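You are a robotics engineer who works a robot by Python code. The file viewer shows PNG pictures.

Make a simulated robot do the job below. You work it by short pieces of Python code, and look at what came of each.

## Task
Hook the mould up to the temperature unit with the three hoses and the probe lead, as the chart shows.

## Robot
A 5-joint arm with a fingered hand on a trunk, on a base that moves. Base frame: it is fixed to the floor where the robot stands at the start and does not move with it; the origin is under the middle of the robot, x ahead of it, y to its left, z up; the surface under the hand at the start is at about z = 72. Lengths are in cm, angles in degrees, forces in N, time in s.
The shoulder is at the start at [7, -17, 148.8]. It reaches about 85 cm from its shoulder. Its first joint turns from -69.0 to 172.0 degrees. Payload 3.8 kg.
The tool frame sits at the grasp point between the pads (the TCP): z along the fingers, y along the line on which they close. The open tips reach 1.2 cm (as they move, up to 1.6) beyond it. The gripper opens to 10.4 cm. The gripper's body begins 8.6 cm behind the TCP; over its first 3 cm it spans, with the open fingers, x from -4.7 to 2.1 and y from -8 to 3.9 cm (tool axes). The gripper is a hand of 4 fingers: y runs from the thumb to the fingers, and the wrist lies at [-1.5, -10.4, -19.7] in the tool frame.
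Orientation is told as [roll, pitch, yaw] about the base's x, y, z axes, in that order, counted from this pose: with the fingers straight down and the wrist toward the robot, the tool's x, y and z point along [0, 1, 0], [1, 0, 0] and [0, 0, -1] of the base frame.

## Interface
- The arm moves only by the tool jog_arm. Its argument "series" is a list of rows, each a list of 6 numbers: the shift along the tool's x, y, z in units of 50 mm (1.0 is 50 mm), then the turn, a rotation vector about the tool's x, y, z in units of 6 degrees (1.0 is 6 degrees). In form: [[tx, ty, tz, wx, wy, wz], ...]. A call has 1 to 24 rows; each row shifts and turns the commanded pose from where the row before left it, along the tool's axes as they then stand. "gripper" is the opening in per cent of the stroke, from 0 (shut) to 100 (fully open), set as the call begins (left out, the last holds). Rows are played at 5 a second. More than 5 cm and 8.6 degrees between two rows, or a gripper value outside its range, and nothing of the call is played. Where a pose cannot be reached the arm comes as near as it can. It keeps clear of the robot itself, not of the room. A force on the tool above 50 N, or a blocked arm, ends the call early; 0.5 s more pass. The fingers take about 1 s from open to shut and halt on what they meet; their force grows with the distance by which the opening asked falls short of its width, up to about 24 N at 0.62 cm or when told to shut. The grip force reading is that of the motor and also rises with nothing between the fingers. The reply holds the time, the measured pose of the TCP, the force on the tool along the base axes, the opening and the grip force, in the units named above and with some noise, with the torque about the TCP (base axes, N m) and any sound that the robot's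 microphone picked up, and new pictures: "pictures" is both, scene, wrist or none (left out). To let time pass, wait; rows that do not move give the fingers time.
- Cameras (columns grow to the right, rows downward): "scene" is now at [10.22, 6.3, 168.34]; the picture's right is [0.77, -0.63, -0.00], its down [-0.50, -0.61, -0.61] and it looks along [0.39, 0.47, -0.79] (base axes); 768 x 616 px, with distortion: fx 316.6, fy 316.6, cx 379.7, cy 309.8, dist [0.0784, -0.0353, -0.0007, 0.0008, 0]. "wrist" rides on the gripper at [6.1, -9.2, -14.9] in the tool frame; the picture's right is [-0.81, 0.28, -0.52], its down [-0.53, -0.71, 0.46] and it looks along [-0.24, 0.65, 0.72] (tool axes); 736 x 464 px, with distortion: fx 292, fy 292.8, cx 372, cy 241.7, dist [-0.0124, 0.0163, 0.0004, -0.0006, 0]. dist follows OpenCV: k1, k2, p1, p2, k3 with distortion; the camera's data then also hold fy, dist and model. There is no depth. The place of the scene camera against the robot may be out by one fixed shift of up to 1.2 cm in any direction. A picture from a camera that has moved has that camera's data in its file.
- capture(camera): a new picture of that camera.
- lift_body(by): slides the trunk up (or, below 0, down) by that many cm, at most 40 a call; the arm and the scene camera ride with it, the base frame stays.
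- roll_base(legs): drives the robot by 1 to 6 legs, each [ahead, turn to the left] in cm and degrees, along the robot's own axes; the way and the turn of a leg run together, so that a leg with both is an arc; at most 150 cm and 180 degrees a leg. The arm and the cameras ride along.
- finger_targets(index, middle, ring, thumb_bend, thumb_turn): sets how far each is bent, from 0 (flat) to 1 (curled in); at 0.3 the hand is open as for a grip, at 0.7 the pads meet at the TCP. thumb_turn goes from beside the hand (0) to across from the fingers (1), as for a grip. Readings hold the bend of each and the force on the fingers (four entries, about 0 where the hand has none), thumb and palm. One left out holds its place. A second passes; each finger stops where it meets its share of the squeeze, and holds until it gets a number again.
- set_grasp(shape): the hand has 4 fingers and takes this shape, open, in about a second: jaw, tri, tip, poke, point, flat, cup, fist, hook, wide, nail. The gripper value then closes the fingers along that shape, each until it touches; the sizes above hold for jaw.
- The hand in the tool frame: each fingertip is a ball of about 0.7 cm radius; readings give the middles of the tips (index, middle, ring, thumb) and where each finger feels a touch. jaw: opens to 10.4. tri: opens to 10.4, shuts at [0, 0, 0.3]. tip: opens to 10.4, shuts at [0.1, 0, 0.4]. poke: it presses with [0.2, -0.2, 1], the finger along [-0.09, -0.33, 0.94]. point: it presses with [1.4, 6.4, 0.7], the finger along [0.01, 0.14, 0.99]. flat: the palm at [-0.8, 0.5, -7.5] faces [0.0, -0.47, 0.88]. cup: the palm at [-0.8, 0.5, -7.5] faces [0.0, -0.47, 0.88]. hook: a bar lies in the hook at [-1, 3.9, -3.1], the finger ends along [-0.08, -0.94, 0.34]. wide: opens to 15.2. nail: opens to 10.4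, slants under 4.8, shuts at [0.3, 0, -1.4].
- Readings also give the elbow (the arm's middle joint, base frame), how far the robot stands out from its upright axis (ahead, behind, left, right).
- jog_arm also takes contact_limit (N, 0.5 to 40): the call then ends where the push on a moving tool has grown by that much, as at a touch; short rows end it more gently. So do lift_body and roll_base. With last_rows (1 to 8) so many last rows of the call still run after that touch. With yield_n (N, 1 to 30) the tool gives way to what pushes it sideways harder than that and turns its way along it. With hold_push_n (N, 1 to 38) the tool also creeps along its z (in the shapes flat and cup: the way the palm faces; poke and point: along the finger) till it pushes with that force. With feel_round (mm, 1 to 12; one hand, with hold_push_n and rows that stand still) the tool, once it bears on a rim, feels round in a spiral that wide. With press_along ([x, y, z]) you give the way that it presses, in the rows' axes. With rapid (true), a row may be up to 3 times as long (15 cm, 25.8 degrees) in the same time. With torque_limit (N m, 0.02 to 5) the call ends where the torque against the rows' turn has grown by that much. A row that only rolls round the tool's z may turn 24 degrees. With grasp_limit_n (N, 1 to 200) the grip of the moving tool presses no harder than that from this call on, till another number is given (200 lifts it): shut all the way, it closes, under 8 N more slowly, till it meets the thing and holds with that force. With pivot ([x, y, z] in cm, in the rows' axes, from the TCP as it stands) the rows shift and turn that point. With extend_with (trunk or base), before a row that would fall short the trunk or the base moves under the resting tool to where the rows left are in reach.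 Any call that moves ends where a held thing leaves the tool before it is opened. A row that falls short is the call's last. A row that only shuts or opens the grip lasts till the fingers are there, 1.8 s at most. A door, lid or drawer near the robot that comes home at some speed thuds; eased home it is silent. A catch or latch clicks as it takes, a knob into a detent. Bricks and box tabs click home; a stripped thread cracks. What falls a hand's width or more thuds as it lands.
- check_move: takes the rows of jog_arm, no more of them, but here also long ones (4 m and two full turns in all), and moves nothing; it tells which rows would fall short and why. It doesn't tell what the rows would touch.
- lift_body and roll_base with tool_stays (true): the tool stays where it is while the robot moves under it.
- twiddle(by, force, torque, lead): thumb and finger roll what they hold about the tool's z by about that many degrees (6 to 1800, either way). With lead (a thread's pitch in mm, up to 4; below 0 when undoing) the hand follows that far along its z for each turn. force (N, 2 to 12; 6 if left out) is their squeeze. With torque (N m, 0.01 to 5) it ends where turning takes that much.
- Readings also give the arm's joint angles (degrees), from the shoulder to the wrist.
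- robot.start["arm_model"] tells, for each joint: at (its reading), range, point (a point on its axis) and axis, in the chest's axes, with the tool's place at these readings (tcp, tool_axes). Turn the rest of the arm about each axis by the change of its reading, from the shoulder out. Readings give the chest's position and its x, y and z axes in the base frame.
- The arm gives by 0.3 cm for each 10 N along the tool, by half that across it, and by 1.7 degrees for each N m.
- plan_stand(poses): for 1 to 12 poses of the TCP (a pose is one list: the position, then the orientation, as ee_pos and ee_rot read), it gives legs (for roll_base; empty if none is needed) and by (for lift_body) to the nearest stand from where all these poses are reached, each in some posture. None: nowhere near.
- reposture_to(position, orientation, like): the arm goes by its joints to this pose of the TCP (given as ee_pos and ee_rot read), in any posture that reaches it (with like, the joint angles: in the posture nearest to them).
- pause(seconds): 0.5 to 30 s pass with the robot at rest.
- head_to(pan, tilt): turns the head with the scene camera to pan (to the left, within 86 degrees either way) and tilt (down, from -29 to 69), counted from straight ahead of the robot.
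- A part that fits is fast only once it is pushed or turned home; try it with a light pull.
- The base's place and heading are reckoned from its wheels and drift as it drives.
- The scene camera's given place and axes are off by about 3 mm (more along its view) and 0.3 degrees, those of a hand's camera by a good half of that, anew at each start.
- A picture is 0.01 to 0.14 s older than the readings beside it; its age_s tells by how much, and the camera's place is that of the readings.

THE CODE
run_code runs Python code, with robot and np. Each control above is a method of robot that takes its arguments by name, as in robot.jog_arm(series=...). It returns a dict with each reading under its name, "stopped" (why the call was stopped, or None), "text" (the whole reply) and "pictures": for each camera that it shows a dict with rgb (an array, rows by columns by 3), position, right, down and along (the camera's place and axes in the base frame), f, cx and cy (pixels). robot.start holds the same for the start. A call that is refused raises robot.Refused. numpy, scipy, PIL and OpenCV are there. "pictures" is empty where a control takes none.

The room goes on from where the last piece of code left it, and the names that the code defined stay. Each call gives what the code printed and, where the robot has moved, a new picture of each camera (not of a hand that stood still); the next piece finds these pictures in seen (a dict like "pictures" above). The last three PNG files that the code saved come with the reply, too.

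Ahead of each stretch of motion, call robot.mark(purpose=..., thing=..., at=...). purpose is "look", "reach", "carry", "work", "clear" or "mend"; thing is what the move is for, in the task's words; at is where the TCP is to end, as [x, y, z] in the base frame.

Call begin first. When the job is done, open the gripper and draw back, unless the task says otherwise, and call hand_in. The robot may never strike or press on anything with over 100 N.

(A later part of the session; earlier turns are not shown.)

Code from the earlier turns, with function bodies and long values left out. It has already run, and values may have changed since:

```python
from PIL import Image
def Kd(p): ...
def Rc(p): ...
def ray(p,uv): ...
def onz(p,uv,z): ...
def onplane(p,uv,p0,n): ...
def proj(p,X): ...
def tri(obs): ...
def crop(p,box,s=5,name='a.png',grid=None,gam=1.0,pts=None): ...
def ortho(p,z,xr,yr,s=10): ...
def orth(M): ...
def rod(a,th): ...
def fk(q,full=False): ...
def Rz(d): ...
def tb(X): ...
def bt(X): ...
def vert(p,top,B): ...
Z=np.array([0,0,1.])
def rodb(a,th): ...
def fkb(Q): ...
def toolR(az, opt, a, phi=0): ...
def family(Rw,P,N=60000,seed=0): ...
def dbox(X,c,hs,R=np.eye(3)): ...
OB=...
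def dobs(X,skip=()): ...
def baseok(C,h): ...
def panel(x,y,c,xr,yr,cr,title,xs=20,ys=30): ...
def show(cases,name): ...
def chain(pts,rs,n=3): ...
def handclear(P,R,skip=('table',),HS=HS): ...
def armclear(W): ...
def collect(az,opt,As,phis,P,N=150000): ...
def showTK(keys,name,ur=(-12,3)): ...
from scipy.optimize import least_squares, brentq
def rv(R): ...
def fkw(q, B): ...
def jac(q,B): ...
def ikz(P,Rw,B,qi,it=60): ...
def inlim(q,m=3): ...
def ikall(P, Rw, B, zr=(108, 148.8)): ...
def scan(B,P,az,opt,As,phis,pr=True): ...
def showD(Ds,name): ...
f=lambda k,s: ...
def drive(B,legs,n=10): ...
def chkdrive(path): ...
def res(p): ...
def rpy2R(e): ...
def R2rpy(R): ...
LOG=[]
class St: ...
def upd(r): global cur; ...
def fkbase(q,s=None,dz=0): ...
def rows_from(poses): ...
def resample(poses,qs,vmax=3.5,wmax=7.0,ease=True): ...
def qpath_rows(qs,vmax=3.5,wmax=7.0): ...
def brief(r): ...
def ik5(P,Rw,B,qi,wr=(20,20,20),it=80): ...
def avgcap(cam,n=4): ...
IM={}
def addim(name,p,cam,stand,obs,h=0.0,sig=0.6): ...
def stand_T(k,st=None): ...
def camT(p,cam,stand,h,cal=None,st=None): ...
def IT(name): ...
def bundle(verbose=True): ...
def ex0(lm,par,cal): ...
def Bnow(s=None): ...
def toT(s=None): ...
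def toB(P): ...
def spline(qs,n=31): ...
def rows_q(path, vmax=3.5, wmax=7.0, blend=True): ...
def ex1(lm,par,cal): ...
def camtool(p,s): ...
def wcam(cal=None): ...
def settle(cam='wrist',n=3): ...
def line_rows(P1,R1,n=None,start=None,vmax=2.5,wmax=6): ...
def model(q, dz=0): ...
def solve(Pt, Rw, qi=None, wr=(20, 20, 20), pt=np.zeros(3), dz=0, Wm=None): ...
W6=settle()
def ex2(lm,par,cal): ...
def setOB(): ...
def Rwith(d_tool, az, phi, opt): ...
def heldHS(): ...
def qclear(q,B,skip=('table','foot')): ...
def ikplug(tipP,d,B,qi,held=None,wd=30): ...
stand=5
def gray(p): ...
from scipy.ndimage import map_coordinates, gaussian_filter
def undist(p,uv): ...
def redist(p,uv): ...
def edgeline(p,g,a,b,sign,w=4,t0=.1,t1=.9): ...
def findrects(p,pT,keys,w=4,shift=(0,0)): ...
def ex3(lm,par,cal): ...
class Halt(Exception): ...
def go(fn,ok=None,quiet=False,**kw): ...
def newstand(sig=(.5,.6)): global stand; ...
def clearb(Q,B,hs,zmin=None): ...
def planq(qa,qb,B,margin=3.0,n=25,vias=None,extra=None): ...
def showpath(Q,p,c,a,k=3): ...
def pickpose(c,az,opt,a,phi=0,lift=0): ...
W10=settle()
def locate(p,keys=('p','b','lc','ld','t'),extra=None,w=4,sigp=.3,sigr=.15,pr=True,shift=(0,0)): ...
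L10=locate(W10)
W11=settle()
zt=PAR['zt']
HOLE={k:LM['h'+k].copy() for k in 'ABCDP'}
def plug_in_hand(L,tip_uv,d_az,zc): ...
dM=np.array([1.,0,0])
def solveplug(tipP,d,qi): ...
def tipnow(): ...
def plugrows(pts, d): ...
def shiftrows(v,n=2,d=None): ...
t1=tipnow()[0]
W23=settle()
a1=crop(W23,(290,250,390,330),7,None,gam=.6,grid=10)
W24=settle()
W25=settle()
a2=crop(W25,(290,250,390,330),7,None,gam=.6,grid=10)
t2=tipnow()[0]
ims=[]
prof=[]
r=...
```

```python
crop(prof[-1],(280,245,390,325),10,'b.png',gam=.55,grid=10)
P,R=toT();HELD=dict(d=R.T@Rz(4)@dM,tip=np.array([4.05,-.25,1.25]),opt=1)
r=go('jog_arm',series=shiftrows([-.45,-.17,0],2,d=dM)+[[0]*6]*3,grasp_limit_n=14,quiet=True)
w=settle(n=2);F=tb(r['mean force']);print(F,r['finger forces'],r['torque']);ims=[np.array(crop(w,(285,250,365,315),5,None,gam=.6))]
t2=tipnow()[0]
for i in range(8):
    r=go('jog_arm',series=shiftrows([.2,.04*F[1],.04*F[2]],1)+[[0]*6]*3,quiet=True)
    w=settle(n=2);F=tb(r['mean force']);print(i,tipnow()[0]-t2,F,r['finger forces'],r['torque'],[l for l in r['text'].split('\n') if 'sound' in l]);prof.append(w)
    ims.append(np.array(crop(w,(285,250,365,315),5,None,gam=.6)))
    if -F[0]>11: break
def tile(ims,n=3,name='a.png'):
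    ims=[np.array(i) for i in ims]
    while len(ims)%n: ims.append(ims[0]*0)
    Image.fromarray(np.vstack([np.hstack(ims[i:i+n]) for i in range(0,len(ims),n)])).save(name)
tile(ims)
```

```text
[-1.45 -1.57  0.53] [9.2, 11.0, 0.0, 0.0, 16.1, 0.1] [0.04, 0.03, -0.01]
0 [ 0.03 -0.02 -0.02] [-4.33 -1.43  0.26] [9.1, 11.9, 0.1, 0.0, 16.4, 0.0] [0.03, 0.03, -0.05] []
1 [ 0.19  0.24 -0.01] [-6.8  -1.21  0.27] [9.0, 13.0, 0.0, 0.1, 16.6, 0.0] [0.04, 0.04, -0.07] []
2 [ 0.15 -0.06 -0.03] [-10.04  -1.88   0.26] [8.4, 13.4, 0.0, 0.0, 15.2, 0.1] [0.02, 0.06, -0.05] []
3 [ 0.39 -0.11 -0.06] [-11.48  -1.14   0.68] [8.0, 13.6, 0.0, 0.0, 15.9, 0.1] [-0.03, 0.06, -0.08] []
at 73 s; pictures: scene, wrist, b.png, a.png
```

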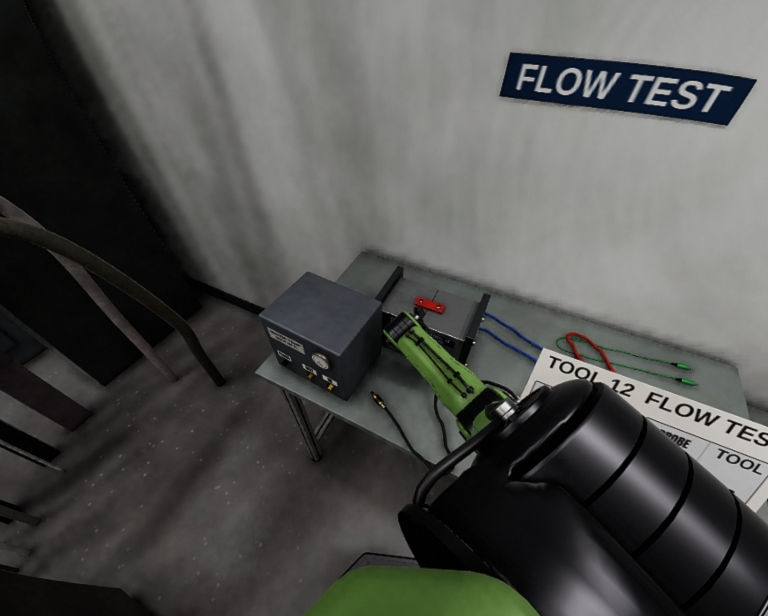

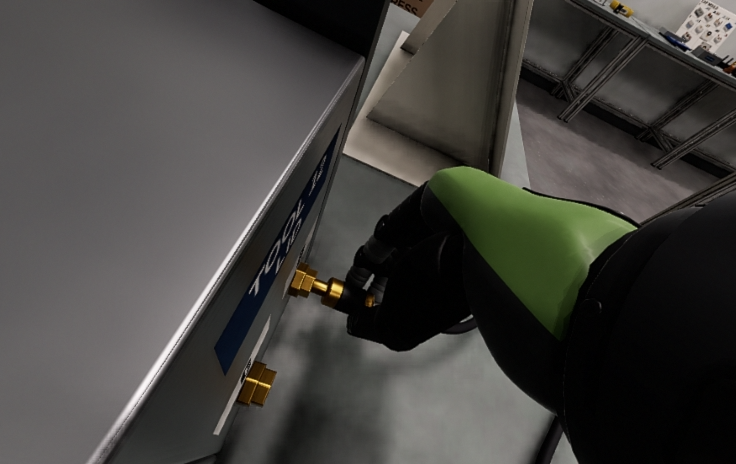

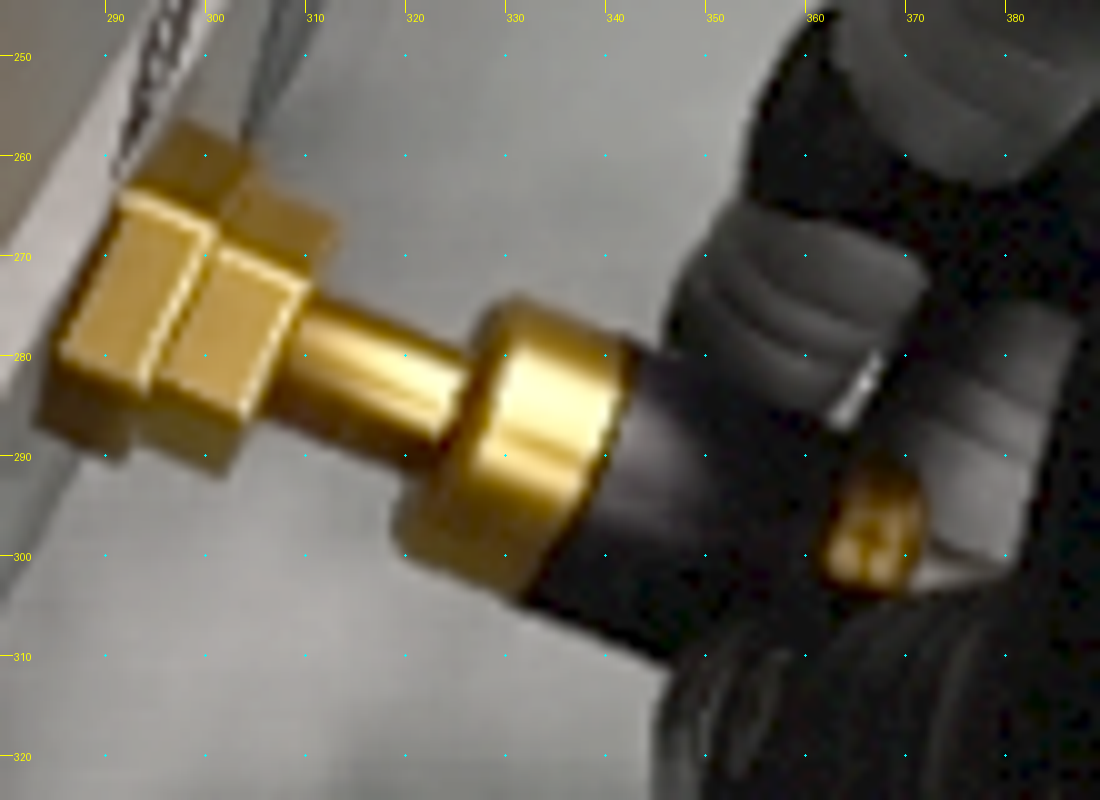

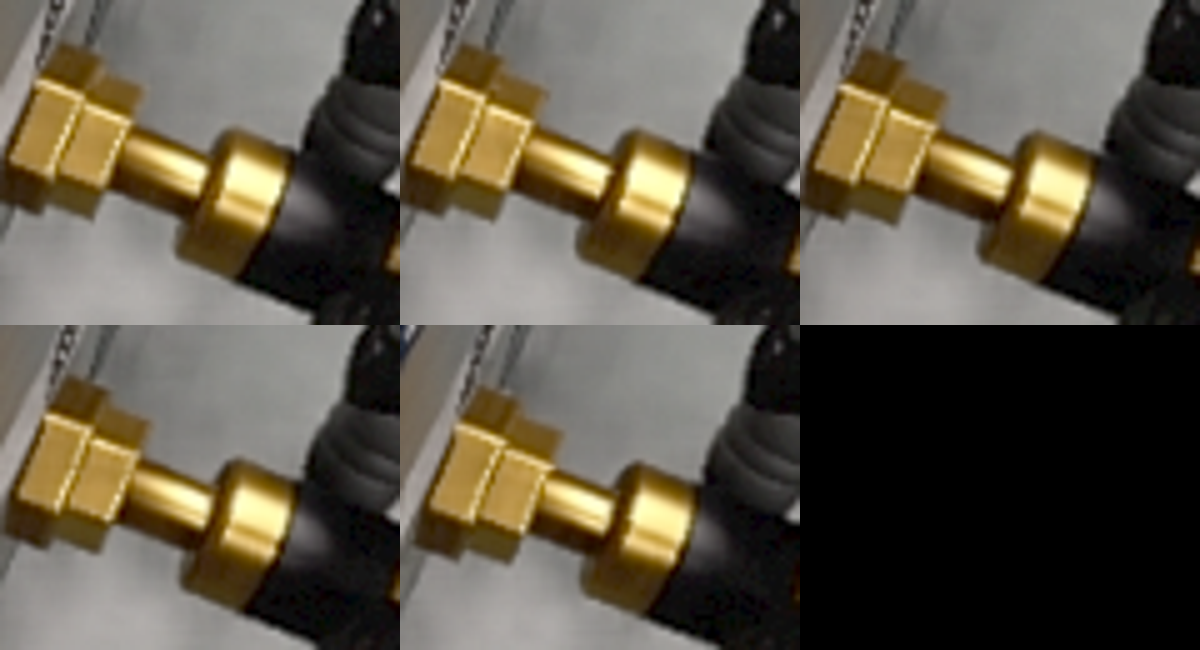

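```python
ims=[]
for i in range(7):
    r=go('jog_arm',series=shiftrows([.18,.04*F[1],.04*F[2]],1)+[[0]*6]*3,quiet=True)
    w=settle(n=2);F=tb(r['mean force']);print(i,tipnow()[0]-t2,F,r['finger forces'],r['torque'],[l for l in r['text'].split('\n') if 'sound' in l]);prof.append(w)
    ims.append(np.array(crop(w,(285,250,365,315),5,None,gam=.6)))
    if -F[0]>17: break
tile(ims)
```

```text
0 [ 0.54 -0.22  0.11] [-13.19  -1.28   0.93] [8.1, 14.2, 0.1, 0.0, 16.6, 0.0] [-0.05, 0.07, -0.05] []
1 [ 0.57 -0.1   0.16] [-15.35  -0.55   1.25] [8.2, 14.3, 0.0, 0.0, 17.2, 0.0] [-0.01, 0.07, -0.05] []
2 [ 0.73 -0.06  0.16] [-18.06  -0.87   1.86] [7.9, 16.5, 0.0, 0.0, 16.5, 0.0] [0.01, 0.09, -0.14] []
at 76 s; pictures: scene, wrist, a.png
```

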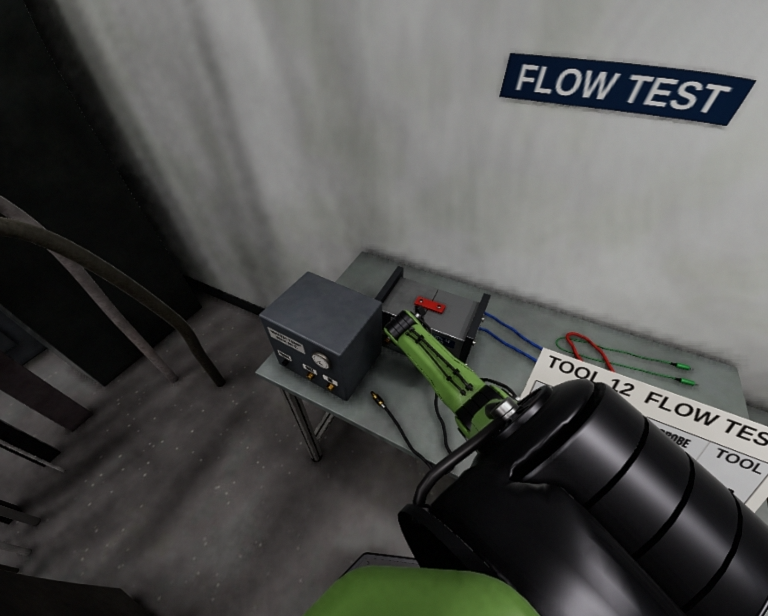

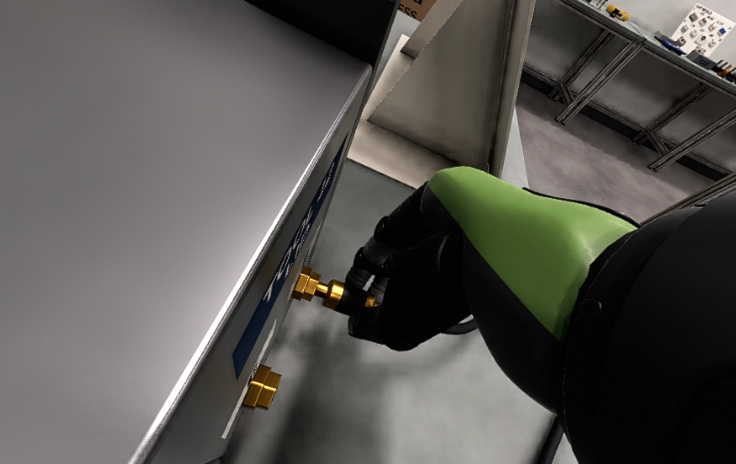

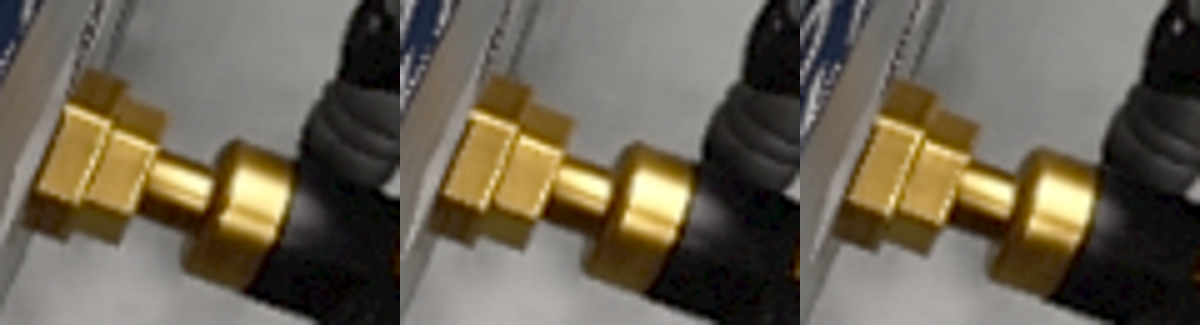

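```python
def wrench(n=4):
    Fs=[];Ts=[]
    for i in range(n):
        r=robot.pause(seconds=.5);Fs.append(r.get('mean force',r['force']));Ts.append(r['torque'])
    upd(r);Rs=stand_T(stand)[0];return Rs@np.mean(Fs,0),Rs@np.mean(Ts,0)
def moment(F,T,back=.4):
    P,R=toT();c=R@(HELD['tip']-HELD['d']*back)/100;return T-np.cross(c,F)
F,T=wrench();w=settle(n=2);M=moment(F,T);print(F,T.round(3),M.round(3))
ims=[crop(w,(285,250,365,315),5,None,gam=.6)]
for i in range(3):
    sh=np.array([0.03,np.clip(-M[2]*1.3,-.15,.15),np.clip(M[1]*1.3,-.15,.15)])
    r=go('jog_arm',series=shiftrows(sh,1),quiet=True)
    F,T=wrench(3);w=settle(n=2);M=moment(F,T);print(sh,tipnow()[0]-t2,F,T.round(3),M.round(3))
    ims.append(crop(w,(285,250,365,315),5,None,gam=.6))
    if -F[0]<10: break
tile(ims,2)
```

```text
[-17.65  -1.08   1.82] [ 0.04  0.1  -0.12] [ 0.04  0.1  -0.08]
[0.03 0.1  0.13] [ 0.79 -0.14  0.23] [-17.36  -2.02   0.13] [-0.    0.11 -0.11] [ 0.    0.05 -0.03]
[0.03 0.04 0.06] [ 0.79 -0.14  0.23] [-17.29  -2.03   0.37] [ 0.    0.15 -0.12] [ 0.01  0.09 -0.03]
[0.03 0.04 0.12] [ 0.82 -0.03  0.44] [-15.61  -2.73  -0.86] [-0.01  0.13 -0.14] [-0.    0.04 -0.03]
at 84 s; pictures: scene, wrist, a.png
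```

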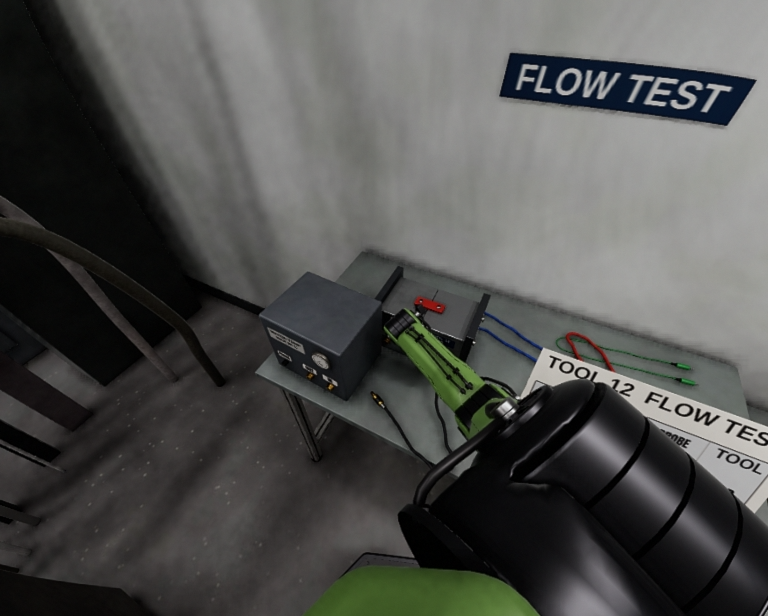

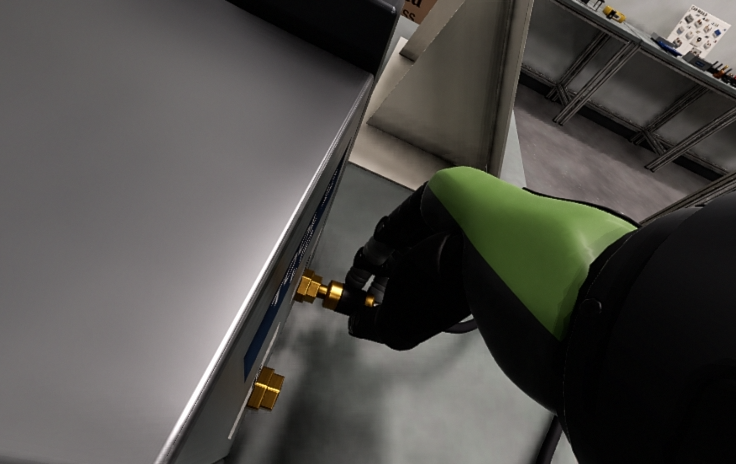

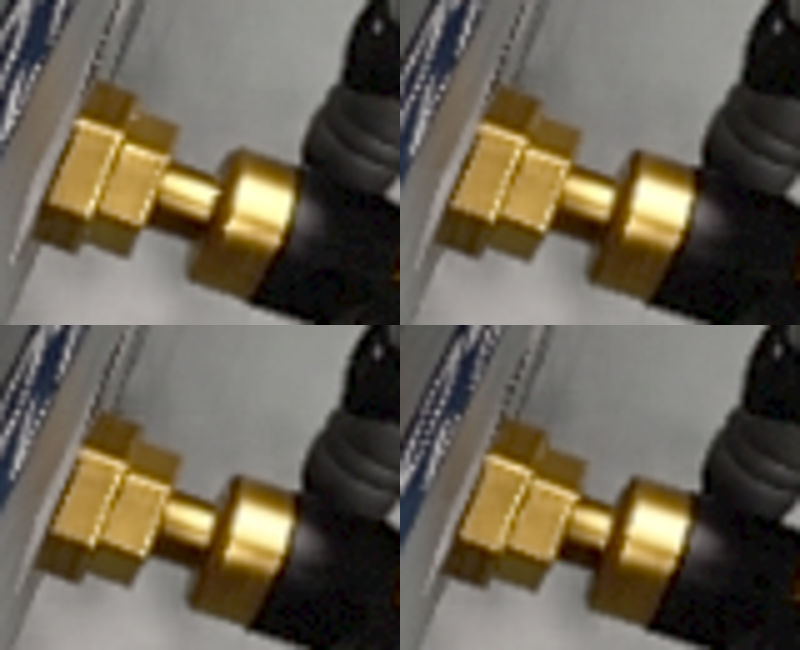

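```python
ims=[]
for i in range(6):
    sh=np.array([0.2,np.clip(-M[2]*1.5,-.15,.15),np.clip(M[1]*1.5,-.15,.15)])
    r=go('jog_arm',series=shiftrows(sh,1),quiet=True);snd=[l for l in r['text'].split('\n') if 'sound' in l]
    F,T=wrench(2);w=settle(n=2);M=moment(F,T);print(sh,tipnow()[0]-t2,F,T.round(3),M.round(3),snd,cur.r['finger forces'])
    ims.append(crop(w,(285,250,365,315),5,None,gam=.6))
    if -F[0]>22: break
tile(ims,3)
```

```text
[0.2  0.04 0.06] [ 0.96 -0.04  0.48] [-16.93  -2.78  -0.92] [-0.04  0.12 -0.12] [-0.03  0.02 -0.01] [] [7.1, 18.4, 0.1, 0.0, 14.4, 0.0]
[0.2  0.02 0.03] [ 0.99 -0.16  0.33] [-19.68  -2.87  -0.18] [-0.06  0.15 -0.14] [-0.04  0.07 -0.03] [] [7.1, 19.0, 0.1, 0.1, 14.5, 0.1]
[0.2  0.04 0.1 ] [ 1.05 -0.05  0.54] [-21.34  -2.85  -1.12] [-0.03  0.16 -0.15] [-0.02  0.03 -0.03] [] [7.1, 19.5, 0.0, 0.1, 13.9, 0.0]
[0.2  0.05 0.04] [ 1.49 -0.02  0.49] [-19.19  -4.31  -1.87] [-0.04  0.14 -0.19] [-0.02 -0.01 -0.02] [] [8.0, 18.4, 0.0, 0.0, 13.2, 0.0]
[ 0.2   0.03 -0.01] [ 1.39 -0.01  0.57] [-21.62  -5.23  -2.13] [-0.    0.14 -0.17] [ 0.02 -0.03  0.04] [] [8.3, 19.8, 0.0, 0.0, 13.2, 0.1]
[ 0.2  -0.06 -0.05] [ 1.43 -0.01  0.54] [-24.75  -4.4   -1.77] [-0.04  0.15 -0.23] [-0.02 -0.02 -0.05] [] [8.3, 20.8, 0.0, 0.1, 13.5, 0.1]
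at 93 s; pictures: scene, wrist, a.png
```

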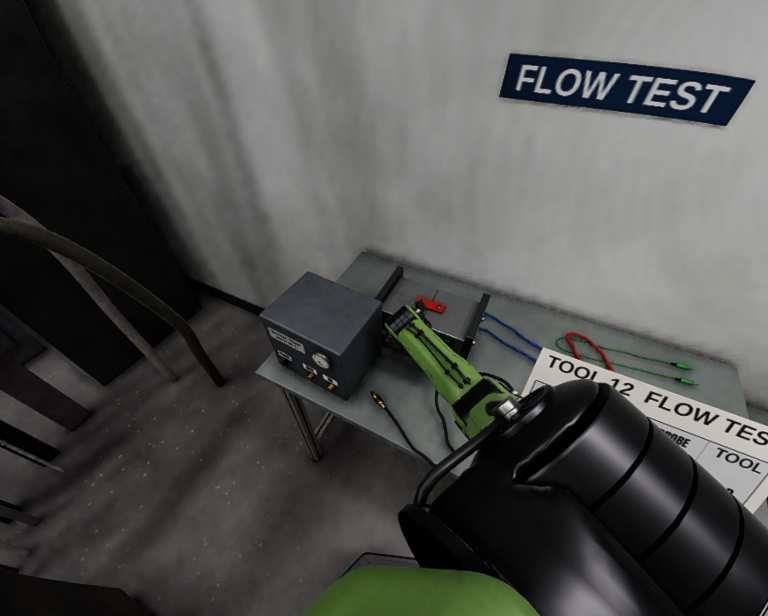

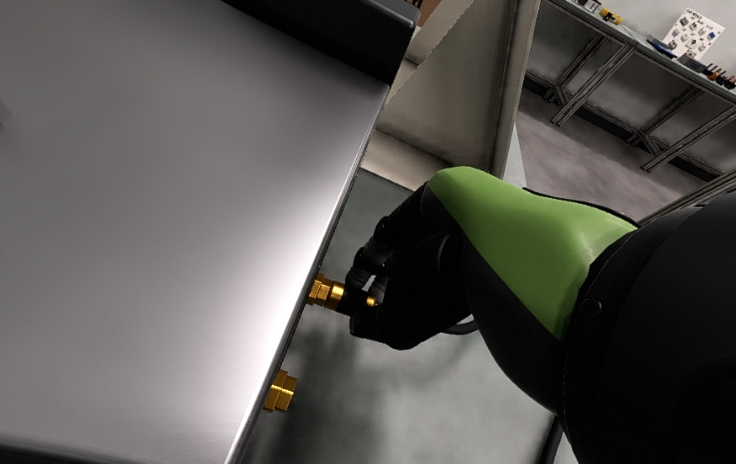

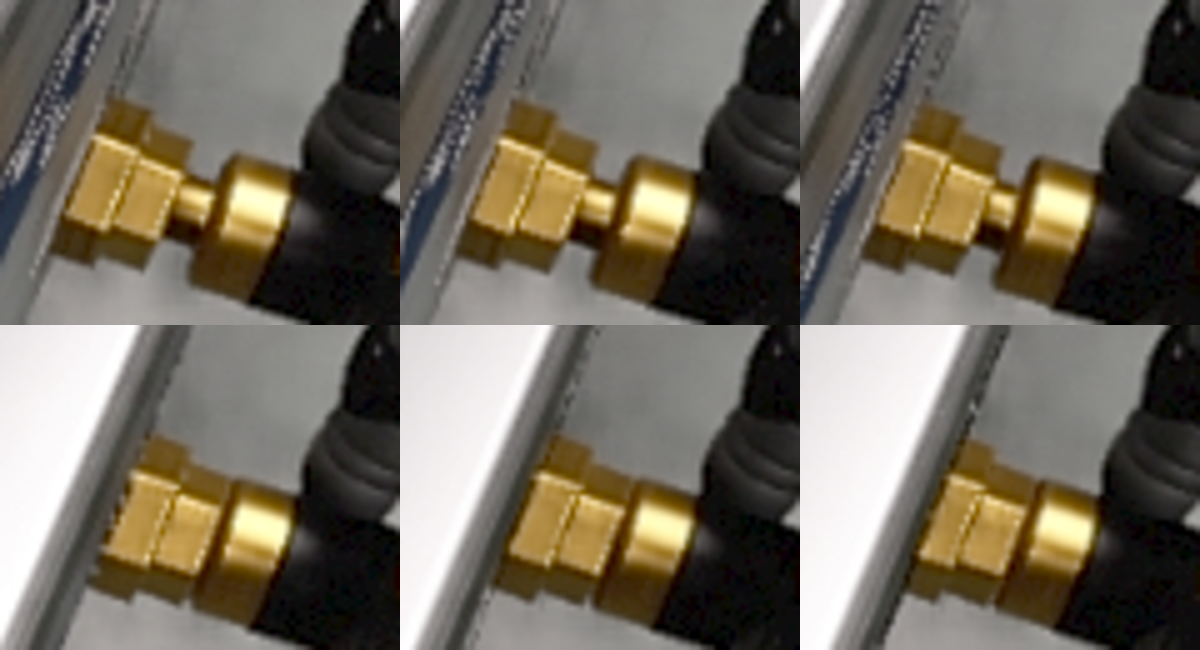

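```python
robot.mark(purpose="work",thing="black hose plug in port D: light pull",at=toB(toT()[0]-dM*.4).round(1).tolist())
r=go('jog_arm',series=shiftrows([-1.85,-.15,-.3],4)+[[0]*6]*3)
w=settle(n=2);print(tb(r['mean force']));crop(w,(285,250,385,325),9,'a.png',gam=.6)
```

```text
[jog_arm] stopped None; time_s 94.5; ee_pos [26.76, 46.57, 90.29]; ee_rot [12.3, 1.8, -80.2]; force [2.3, 0.3, 1.4]; torque [-0.02, -0.03, -0.05]
finger_gap 0.23; gripper_force 14.1; finger forces [9.4, 9.1, 0.1, 0.1, 14.0, 0.1]
fingertips [[1.09, 1.02, 0.48], [-0.82, 0.93, 0.52], [-2.48, -0.38, -6.62], [-0.19, -1.33, 0.4]]
joint angles [11.0, 27.2, 0.0, 67.1, 0.0, -106.2, 152.8]; chest position [-25.93, 19.93, 145.84]; 
  >> mean force: [2.38, -0.49, 1.37]
  >> touch: [[0.94, 0.72, 0.73], [-0.46, 0.76, 0.75], -, [-0.23, -0.87, 0.56]]
  >> joints allow a turn about the tool's z of: [0.0, 0.0]
[ 2.2  -1.04  1.37]
at 95 s; pictures: scene, wrist, a.png
```

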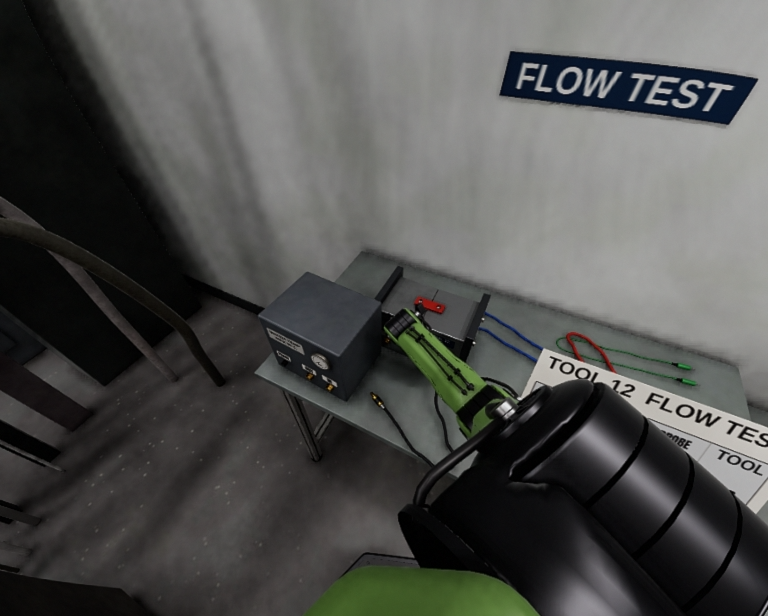

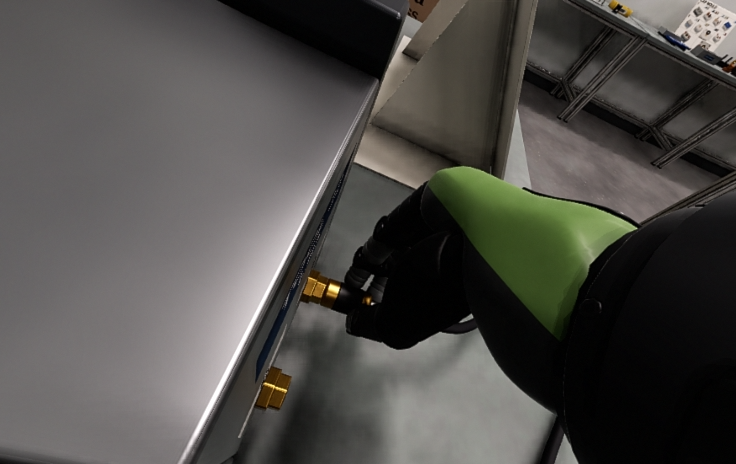

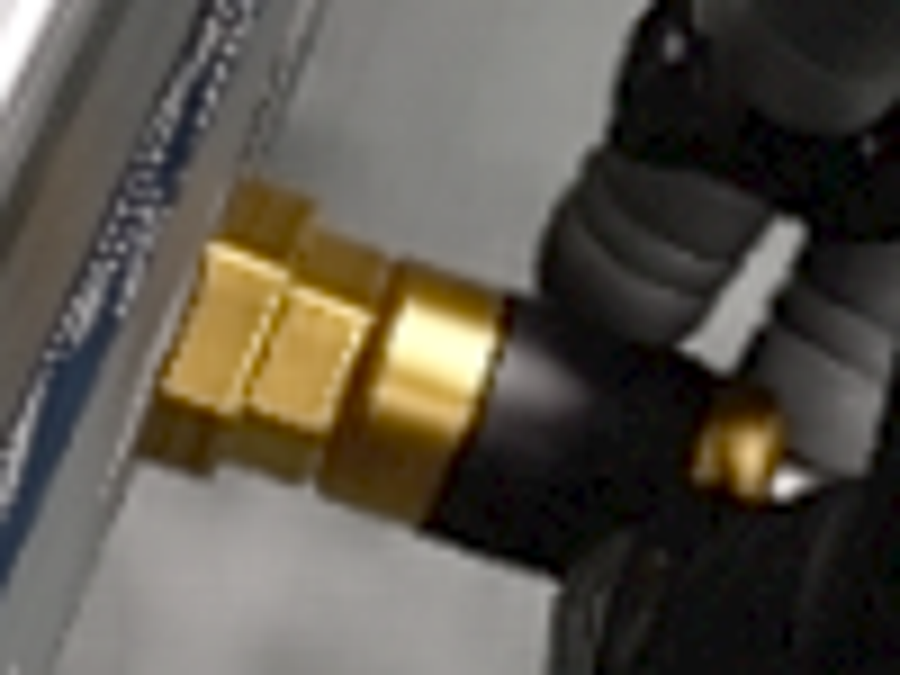

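```python
r=go('jog_arm',series=shiftrows([-.3,0,0],2)+[[0]*6]*2,quiet=True);print(tb(r['mean force']))
w=settle(n=2);a1=crop(w,(285,250,385,325),6,None,gam=.6)
robot.mark(purpose="clear",thing="black hose plug in port D",at=toB(toT()[0]+[-1,0,3]).round(1).tolist())
r=go('jog_arm',series=[[0]*6]*2,gripper=30,quiet=True)
w=settle(n=2);tile([a1,crop(w,(285,250,385,325),6,None,gam=.6)],2)
# the unit's side wall from its outline in earlier pictures
crop(W6,(100,0,360,464),3,'b.png',gam=.45,grid=20)
crop(W11,(100,0,380,464),3,'c.png',gam=.45,grid=20)
```

```text
[ 7.57 -0.36  0.39]
at 98 s; pictures: scene, wrist, a.png, b.png, c.png
```

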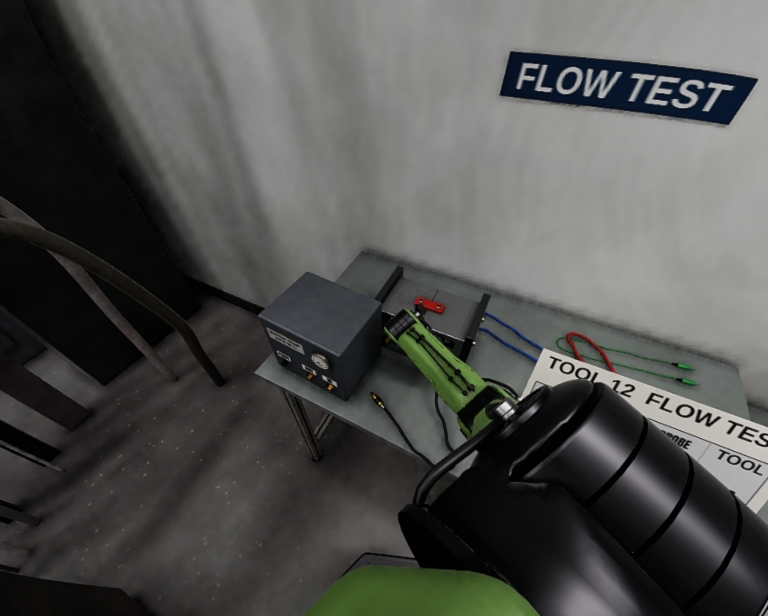

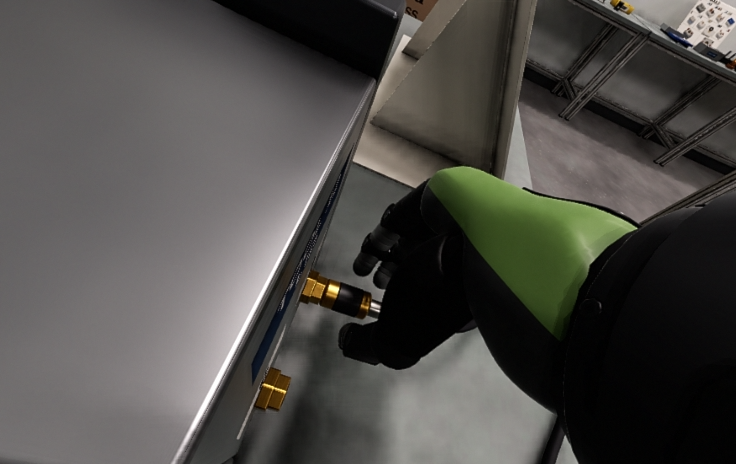

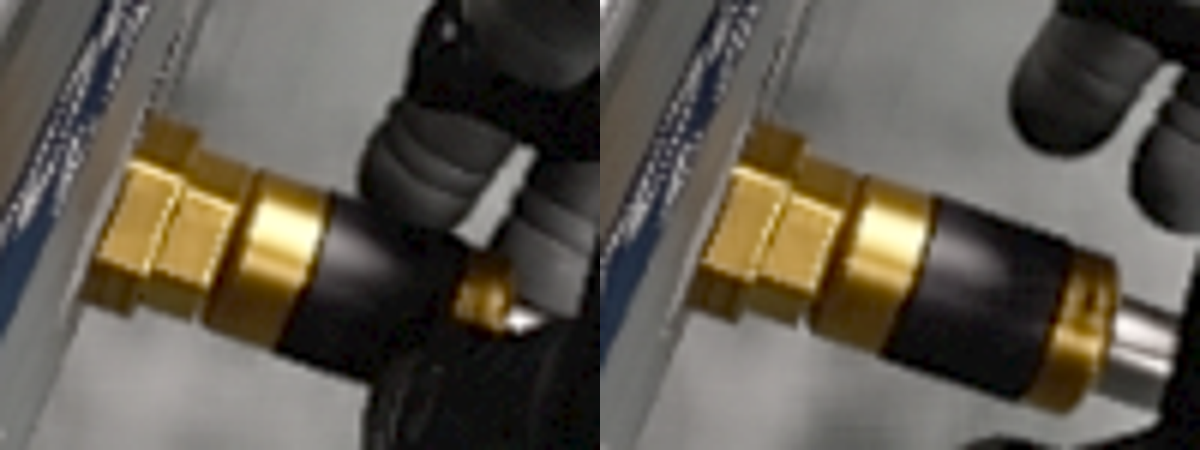

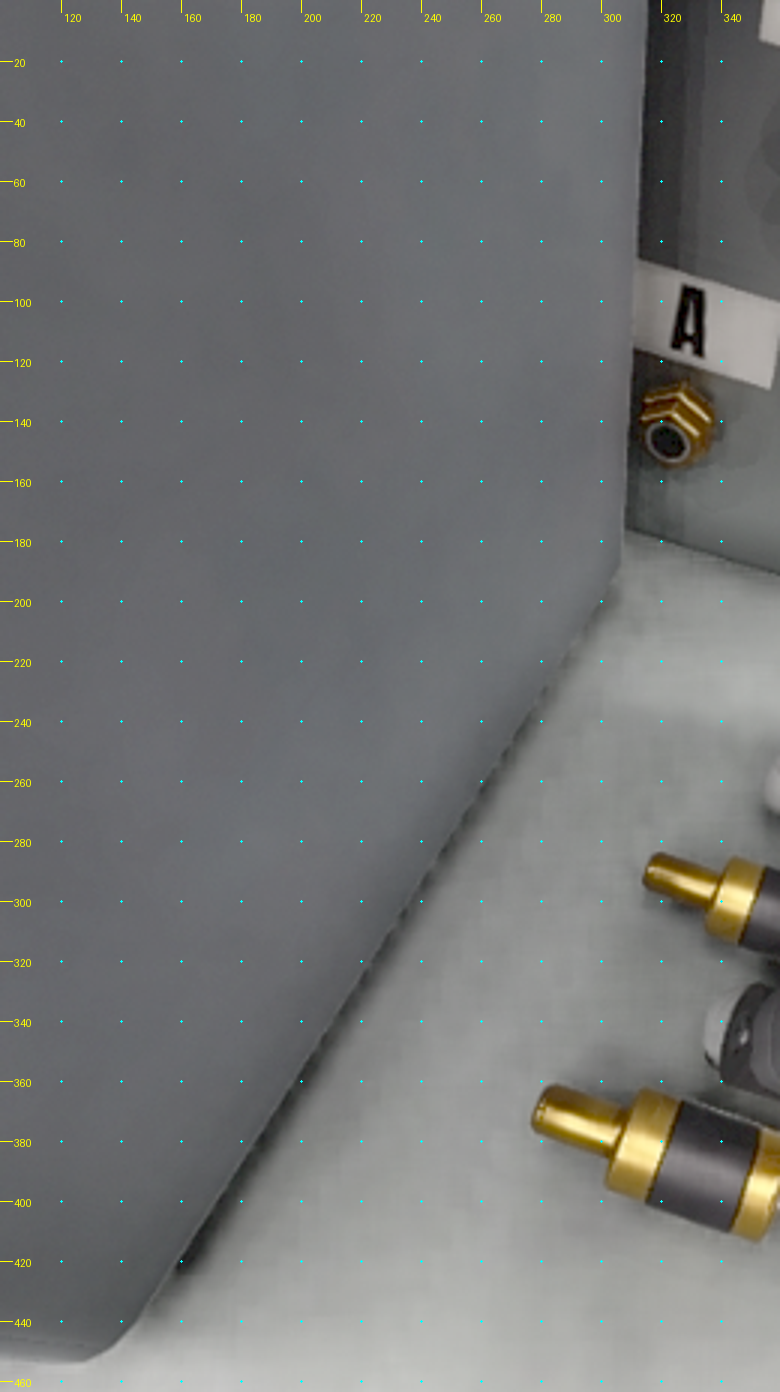

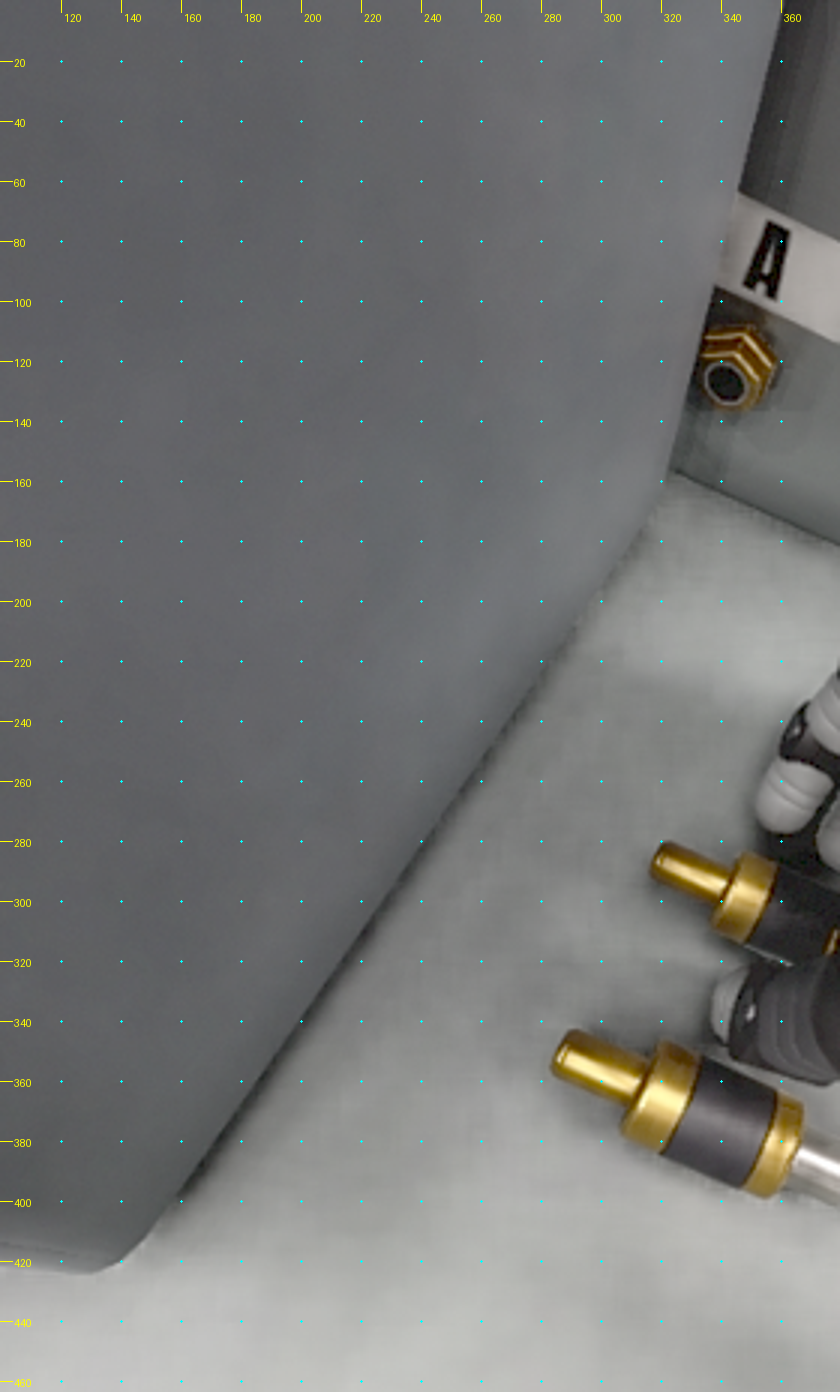

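```python
def edgepts(p,a,b,w=4,n=8,sign=None):
    g=gray(p);a=np.array(a,float);b=np.array(b,float);t=(b-a)/np.linalg.norm(b-a);nn=np.array([-t[1],t[0]]);ss=np.arange(-w,w+.01,.25);out=[]
    for u in np.linspace(0,1,n):
        c=a+(b-a)*u;v=np.mean([map_coordinates(g,(c+k*t+ss[:,None]*nn)[:,::-1].T,order=1) for k in range(-3,4)],0)
        dv=np.gradient(gaussian_filter(v,2));dv=np.abs(dv) if sign is None else sign*dv;k=np.argmax(dv);out.append(c+nn*ss[k])
    return out
views={'W4':IT('W4'),'W5':IT('W5'),'W6':IT('W6'),'W10':L10,'W11':IT('W11'),'W13':IT('W13'),'S0':IT('S0'),'S1':IT('S1'),'S3':IT('S3')}
L10=views['W10']=camT(W10,'wrist',IM['W10']['stand'],0);L10['position']=L10['position']+[0,0,.15]
SIL=[('W6','rear',(315,10),(309,165)),('W11','rear',(357,10),(326,145)),('W5','rear',(322,50),(311,205)),('W4','rear',(315,130),(307,265)),('W10','rear',(357,10),(320,175)),('W13','rear',(347,70),(312,205)),
('W6','bot',(275,238),(150,432)),('W11','bot',(280,222),(150,410)),('W5','bot',(275,297),(190,452)),('W4','bot',(290,322),(228,455)),('W13','bot',(285,258),(190,412)),
('W6','front',(5,447),(115,452)),('W11','front',(5,415),(120,423)),('W13','front',(75,420),(165,428)),
('W4','toprear',(10,10),(300,111)),('S3','rear',(452,328),(446,355)),('S0','rear',(270,290),(286,327)),('S1','rear',(429,282),(425,310)),('S1','bot',(372,333),(415,324)),('S0','bot',(241,371),(282,337)),('S3','bot',(405,398),(438,368))]
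obs=[]
for v,k,a,b in SIL:
    for uv in edgepts(views[v],a,b,w=4 if v[0]=='W' else 2,n=8 if v[0]=='W' else 3): obs.append((v,k,ray(views[v],uv)))
def ures(x):
    u0,v0,yaw,D,rho,zb,ztop=x;R=Rz(yaw);e=[]
    for v,k,(o,d) in obs:
        o=(o-[u0,v0,0])@R;d=d@R   # origin: rear right corner of the sharp box
        c,ax,inn={'rear':([-rho,rho,0],Z,[-1,1,0]),'bot':([0,rho,zb+rho],np.array([1.,0,0]),[0,1,1]),'front':([-D+rho,rho,0],Z,[1,0,0]),'toprear':([-rho,0,ztop-rho],np.array([0,1.,0]),[-1,0,-1])}[k]
        n=np.cross(d,ax);n/=np.linalg.norm(n)
        if k=='rear': inn=[0,1,0] if v[0]=='W' else [-1,.3,0]
        if k=='front': inn=[1,0,0]
        n*=np.sign(n@inn);e.append(((np.array(c)-o)@n-rho)/(.04 if v[0]=='W' else .15))
    return np.r_[e,(ztop-107.5)/.5,(rho-.6)/.3]
s=least_squares(ures,[38.7,58.3,-3.2,19,.6,85.2,107.5],loss='soft_l1');print(s.x,np.sqrt(np.diag(np.linalg.inv(s.jac.T@s.jac))))
import collections
dd=collections.defaultdict(list)
for (v,k,_),e in zip(obs,s.fun): dd[v,k].append(e)
print({k:np.round(np.median(v),1) for k,v in dd.items()});print(HOLE['A'])
```

```text
[ 38.71  58.23  -3.38  18.99   0.67  85.7  107.88] [0.12 0.03 0.11 0.15 0.21 0.15 0.05]
{('W6', 'rear'): 0.0, ('W11', 'rear'): -1.1, ('W5', 'rear'): -0.5, ('W4', 'rear'): 0.8, ('W10', 'rear'): 0.7, ('W13', 'rear'): -0.2, ('W6', 'bot'): 0.2, ('W11', 'bot'): -1.7, ('W5', 'bot'): 1.5, ('W4', 'bot'): 4.4, ('W13', 'bot'): -0.1, ('W6', 'front'): 0.1, ('W11', 'front'): 0.3, ('W13', 'front'): -0.4, ('W4', 'toprear'): -0.1, ('S3', 'rear'): 0.3, ('S0', 'rear'): -0.4, ('S1', 'rear'): 0.1, ('S1', 'bot'): 0.4, ('S0', 'bot'): 0.2, ('S3', 'bot'): 0.3}
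[39.8  57.75 89.51]
at 98 s; pictures: none, as the robot has not moved
```

```python
UN=dict(c=np.array([38.71,58.23]),yaw=-3.38)
def setunit():
    R=Rz(UN['yaw']);OB['unit']=(np.r_[UN['c'],96.5]+R@[-9.5,12,0],np.array([9.5,12,11.4]),R)
setunit()
S26=avgcap('scene');pS=camT(S26,'scene',stand,cur.h)
crop(S26,(350,370,470,490),9,'a.png',gam=.8,grid=10)
Image.fromarray(ortho(pS,zt+.6,(10,65),(15,75),16)).save('b.png')
```

```text
at 98 s; pictures: a.png, b.png
```

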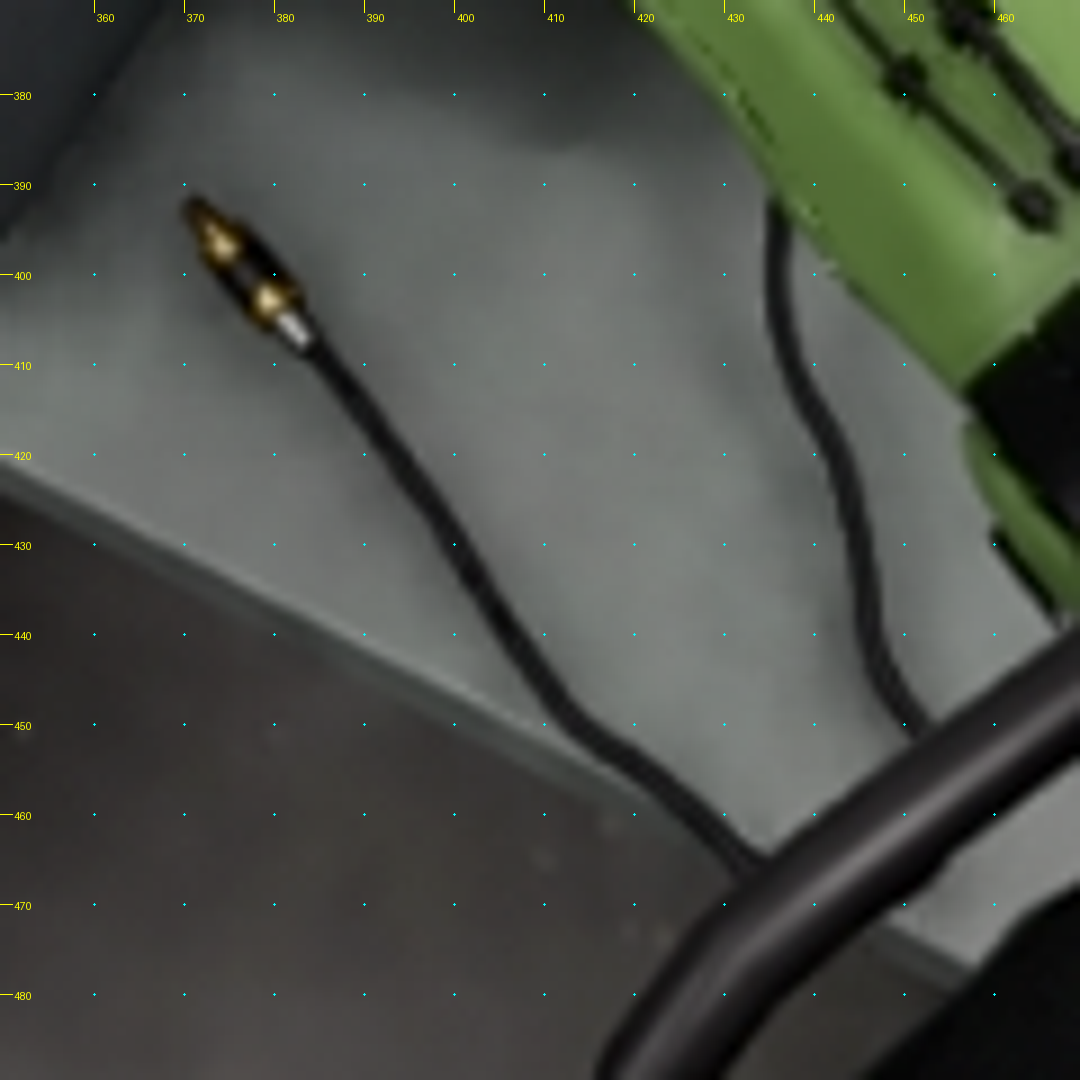

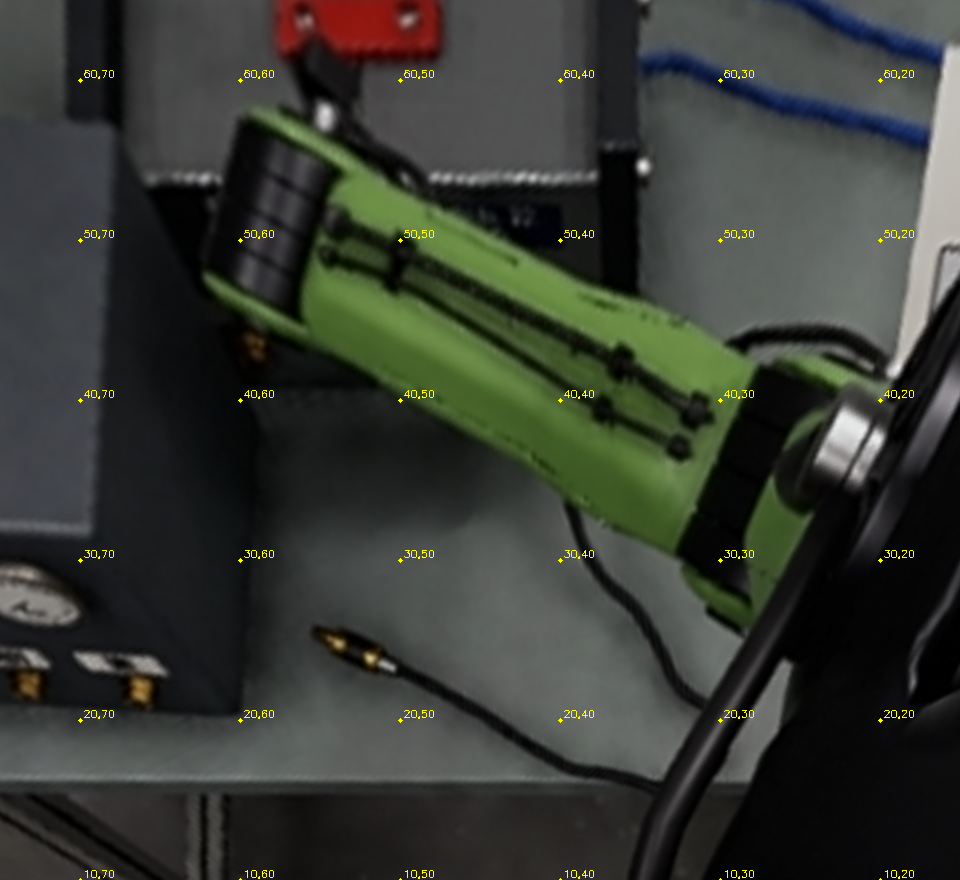

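```python
kt,ke=onz(pS,(370.5,392),zt+.9),onz(pS,(383.8,407.5),zt+.9);azk=np.degrees(np.arctan2(*(kt-ke)[[1,0]]));print(kt,ke,azk,np.linalg.norm(kt-ke))
dk=(kt-ke)/np.linalg.norm(kt-ke);B=Bnow();HELD0=HELD;HELD=None
UN0=dict(UN);UN=dict(c=np.array([39.3,61.5]),yaw=-1);setunit()
for h in (66.5,58,52,46,40):
    print('==',h,'pick');scan((B[0],B[1],0,h),kt-dk*4.1,azk,1,[8,12],[-3,0,3])
    print('  port A');scan((B[0],B[1],0,h),HOLE['A']-[4,0,0],0,1,[10],range(20,66,2))
UN=UN0;setunit()
```

```text
[25.45 55.37 86.01] [23.12 50.2  86.01] 65.7299241029607 5.667986647529928
== 66.5 pick
  port A
  a 10 phi 20 q [ 28.  18.  57. -96. 151.] z 143.4 armclear -1.2 hand -2.3
  a 10 phi 22 q [ 29.  17.  45. -84. 152.] z 148.1 armclear -0.8 hand -1.6
  a 10 phi 62 q [-63. 129. 105. -13. -66.] z 127.0 armclear 7.1 hand 2.5
  a 10 phi 64 q [-60. 127. 107. -13. -68.] z 125.9 armclear 6.9 hand 2.2
== 58 pick
  port A
  a 10 phi 30 q [ 27.  12.  64. -93. 148.] z 141.8 armclear 1.1 hand 1.0
  a 10 phi 64 q [-54. 142. 109.  -8. -60.] z 119.7 armclear 6.9 hand 2.2
== 52 pick
  port A
  a 10 phi 36 q [ 28.   8.  74. -98. 144.] z 136.6 armclear 3.0 hand 1.9
== 46 pick
  port A
  a 10 phi 42 q [  33.    3.   84. -108.  141.] z 128.0 armclear 4.9 hand 2.1
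== 40 pick
  port A
  a 10 phi 48 q [  33.   -3.   84. -105.  138.] z 126.7 armclear 6.9 hand 2.2
at 98 s; pictures: none, as the robot has not moved
```

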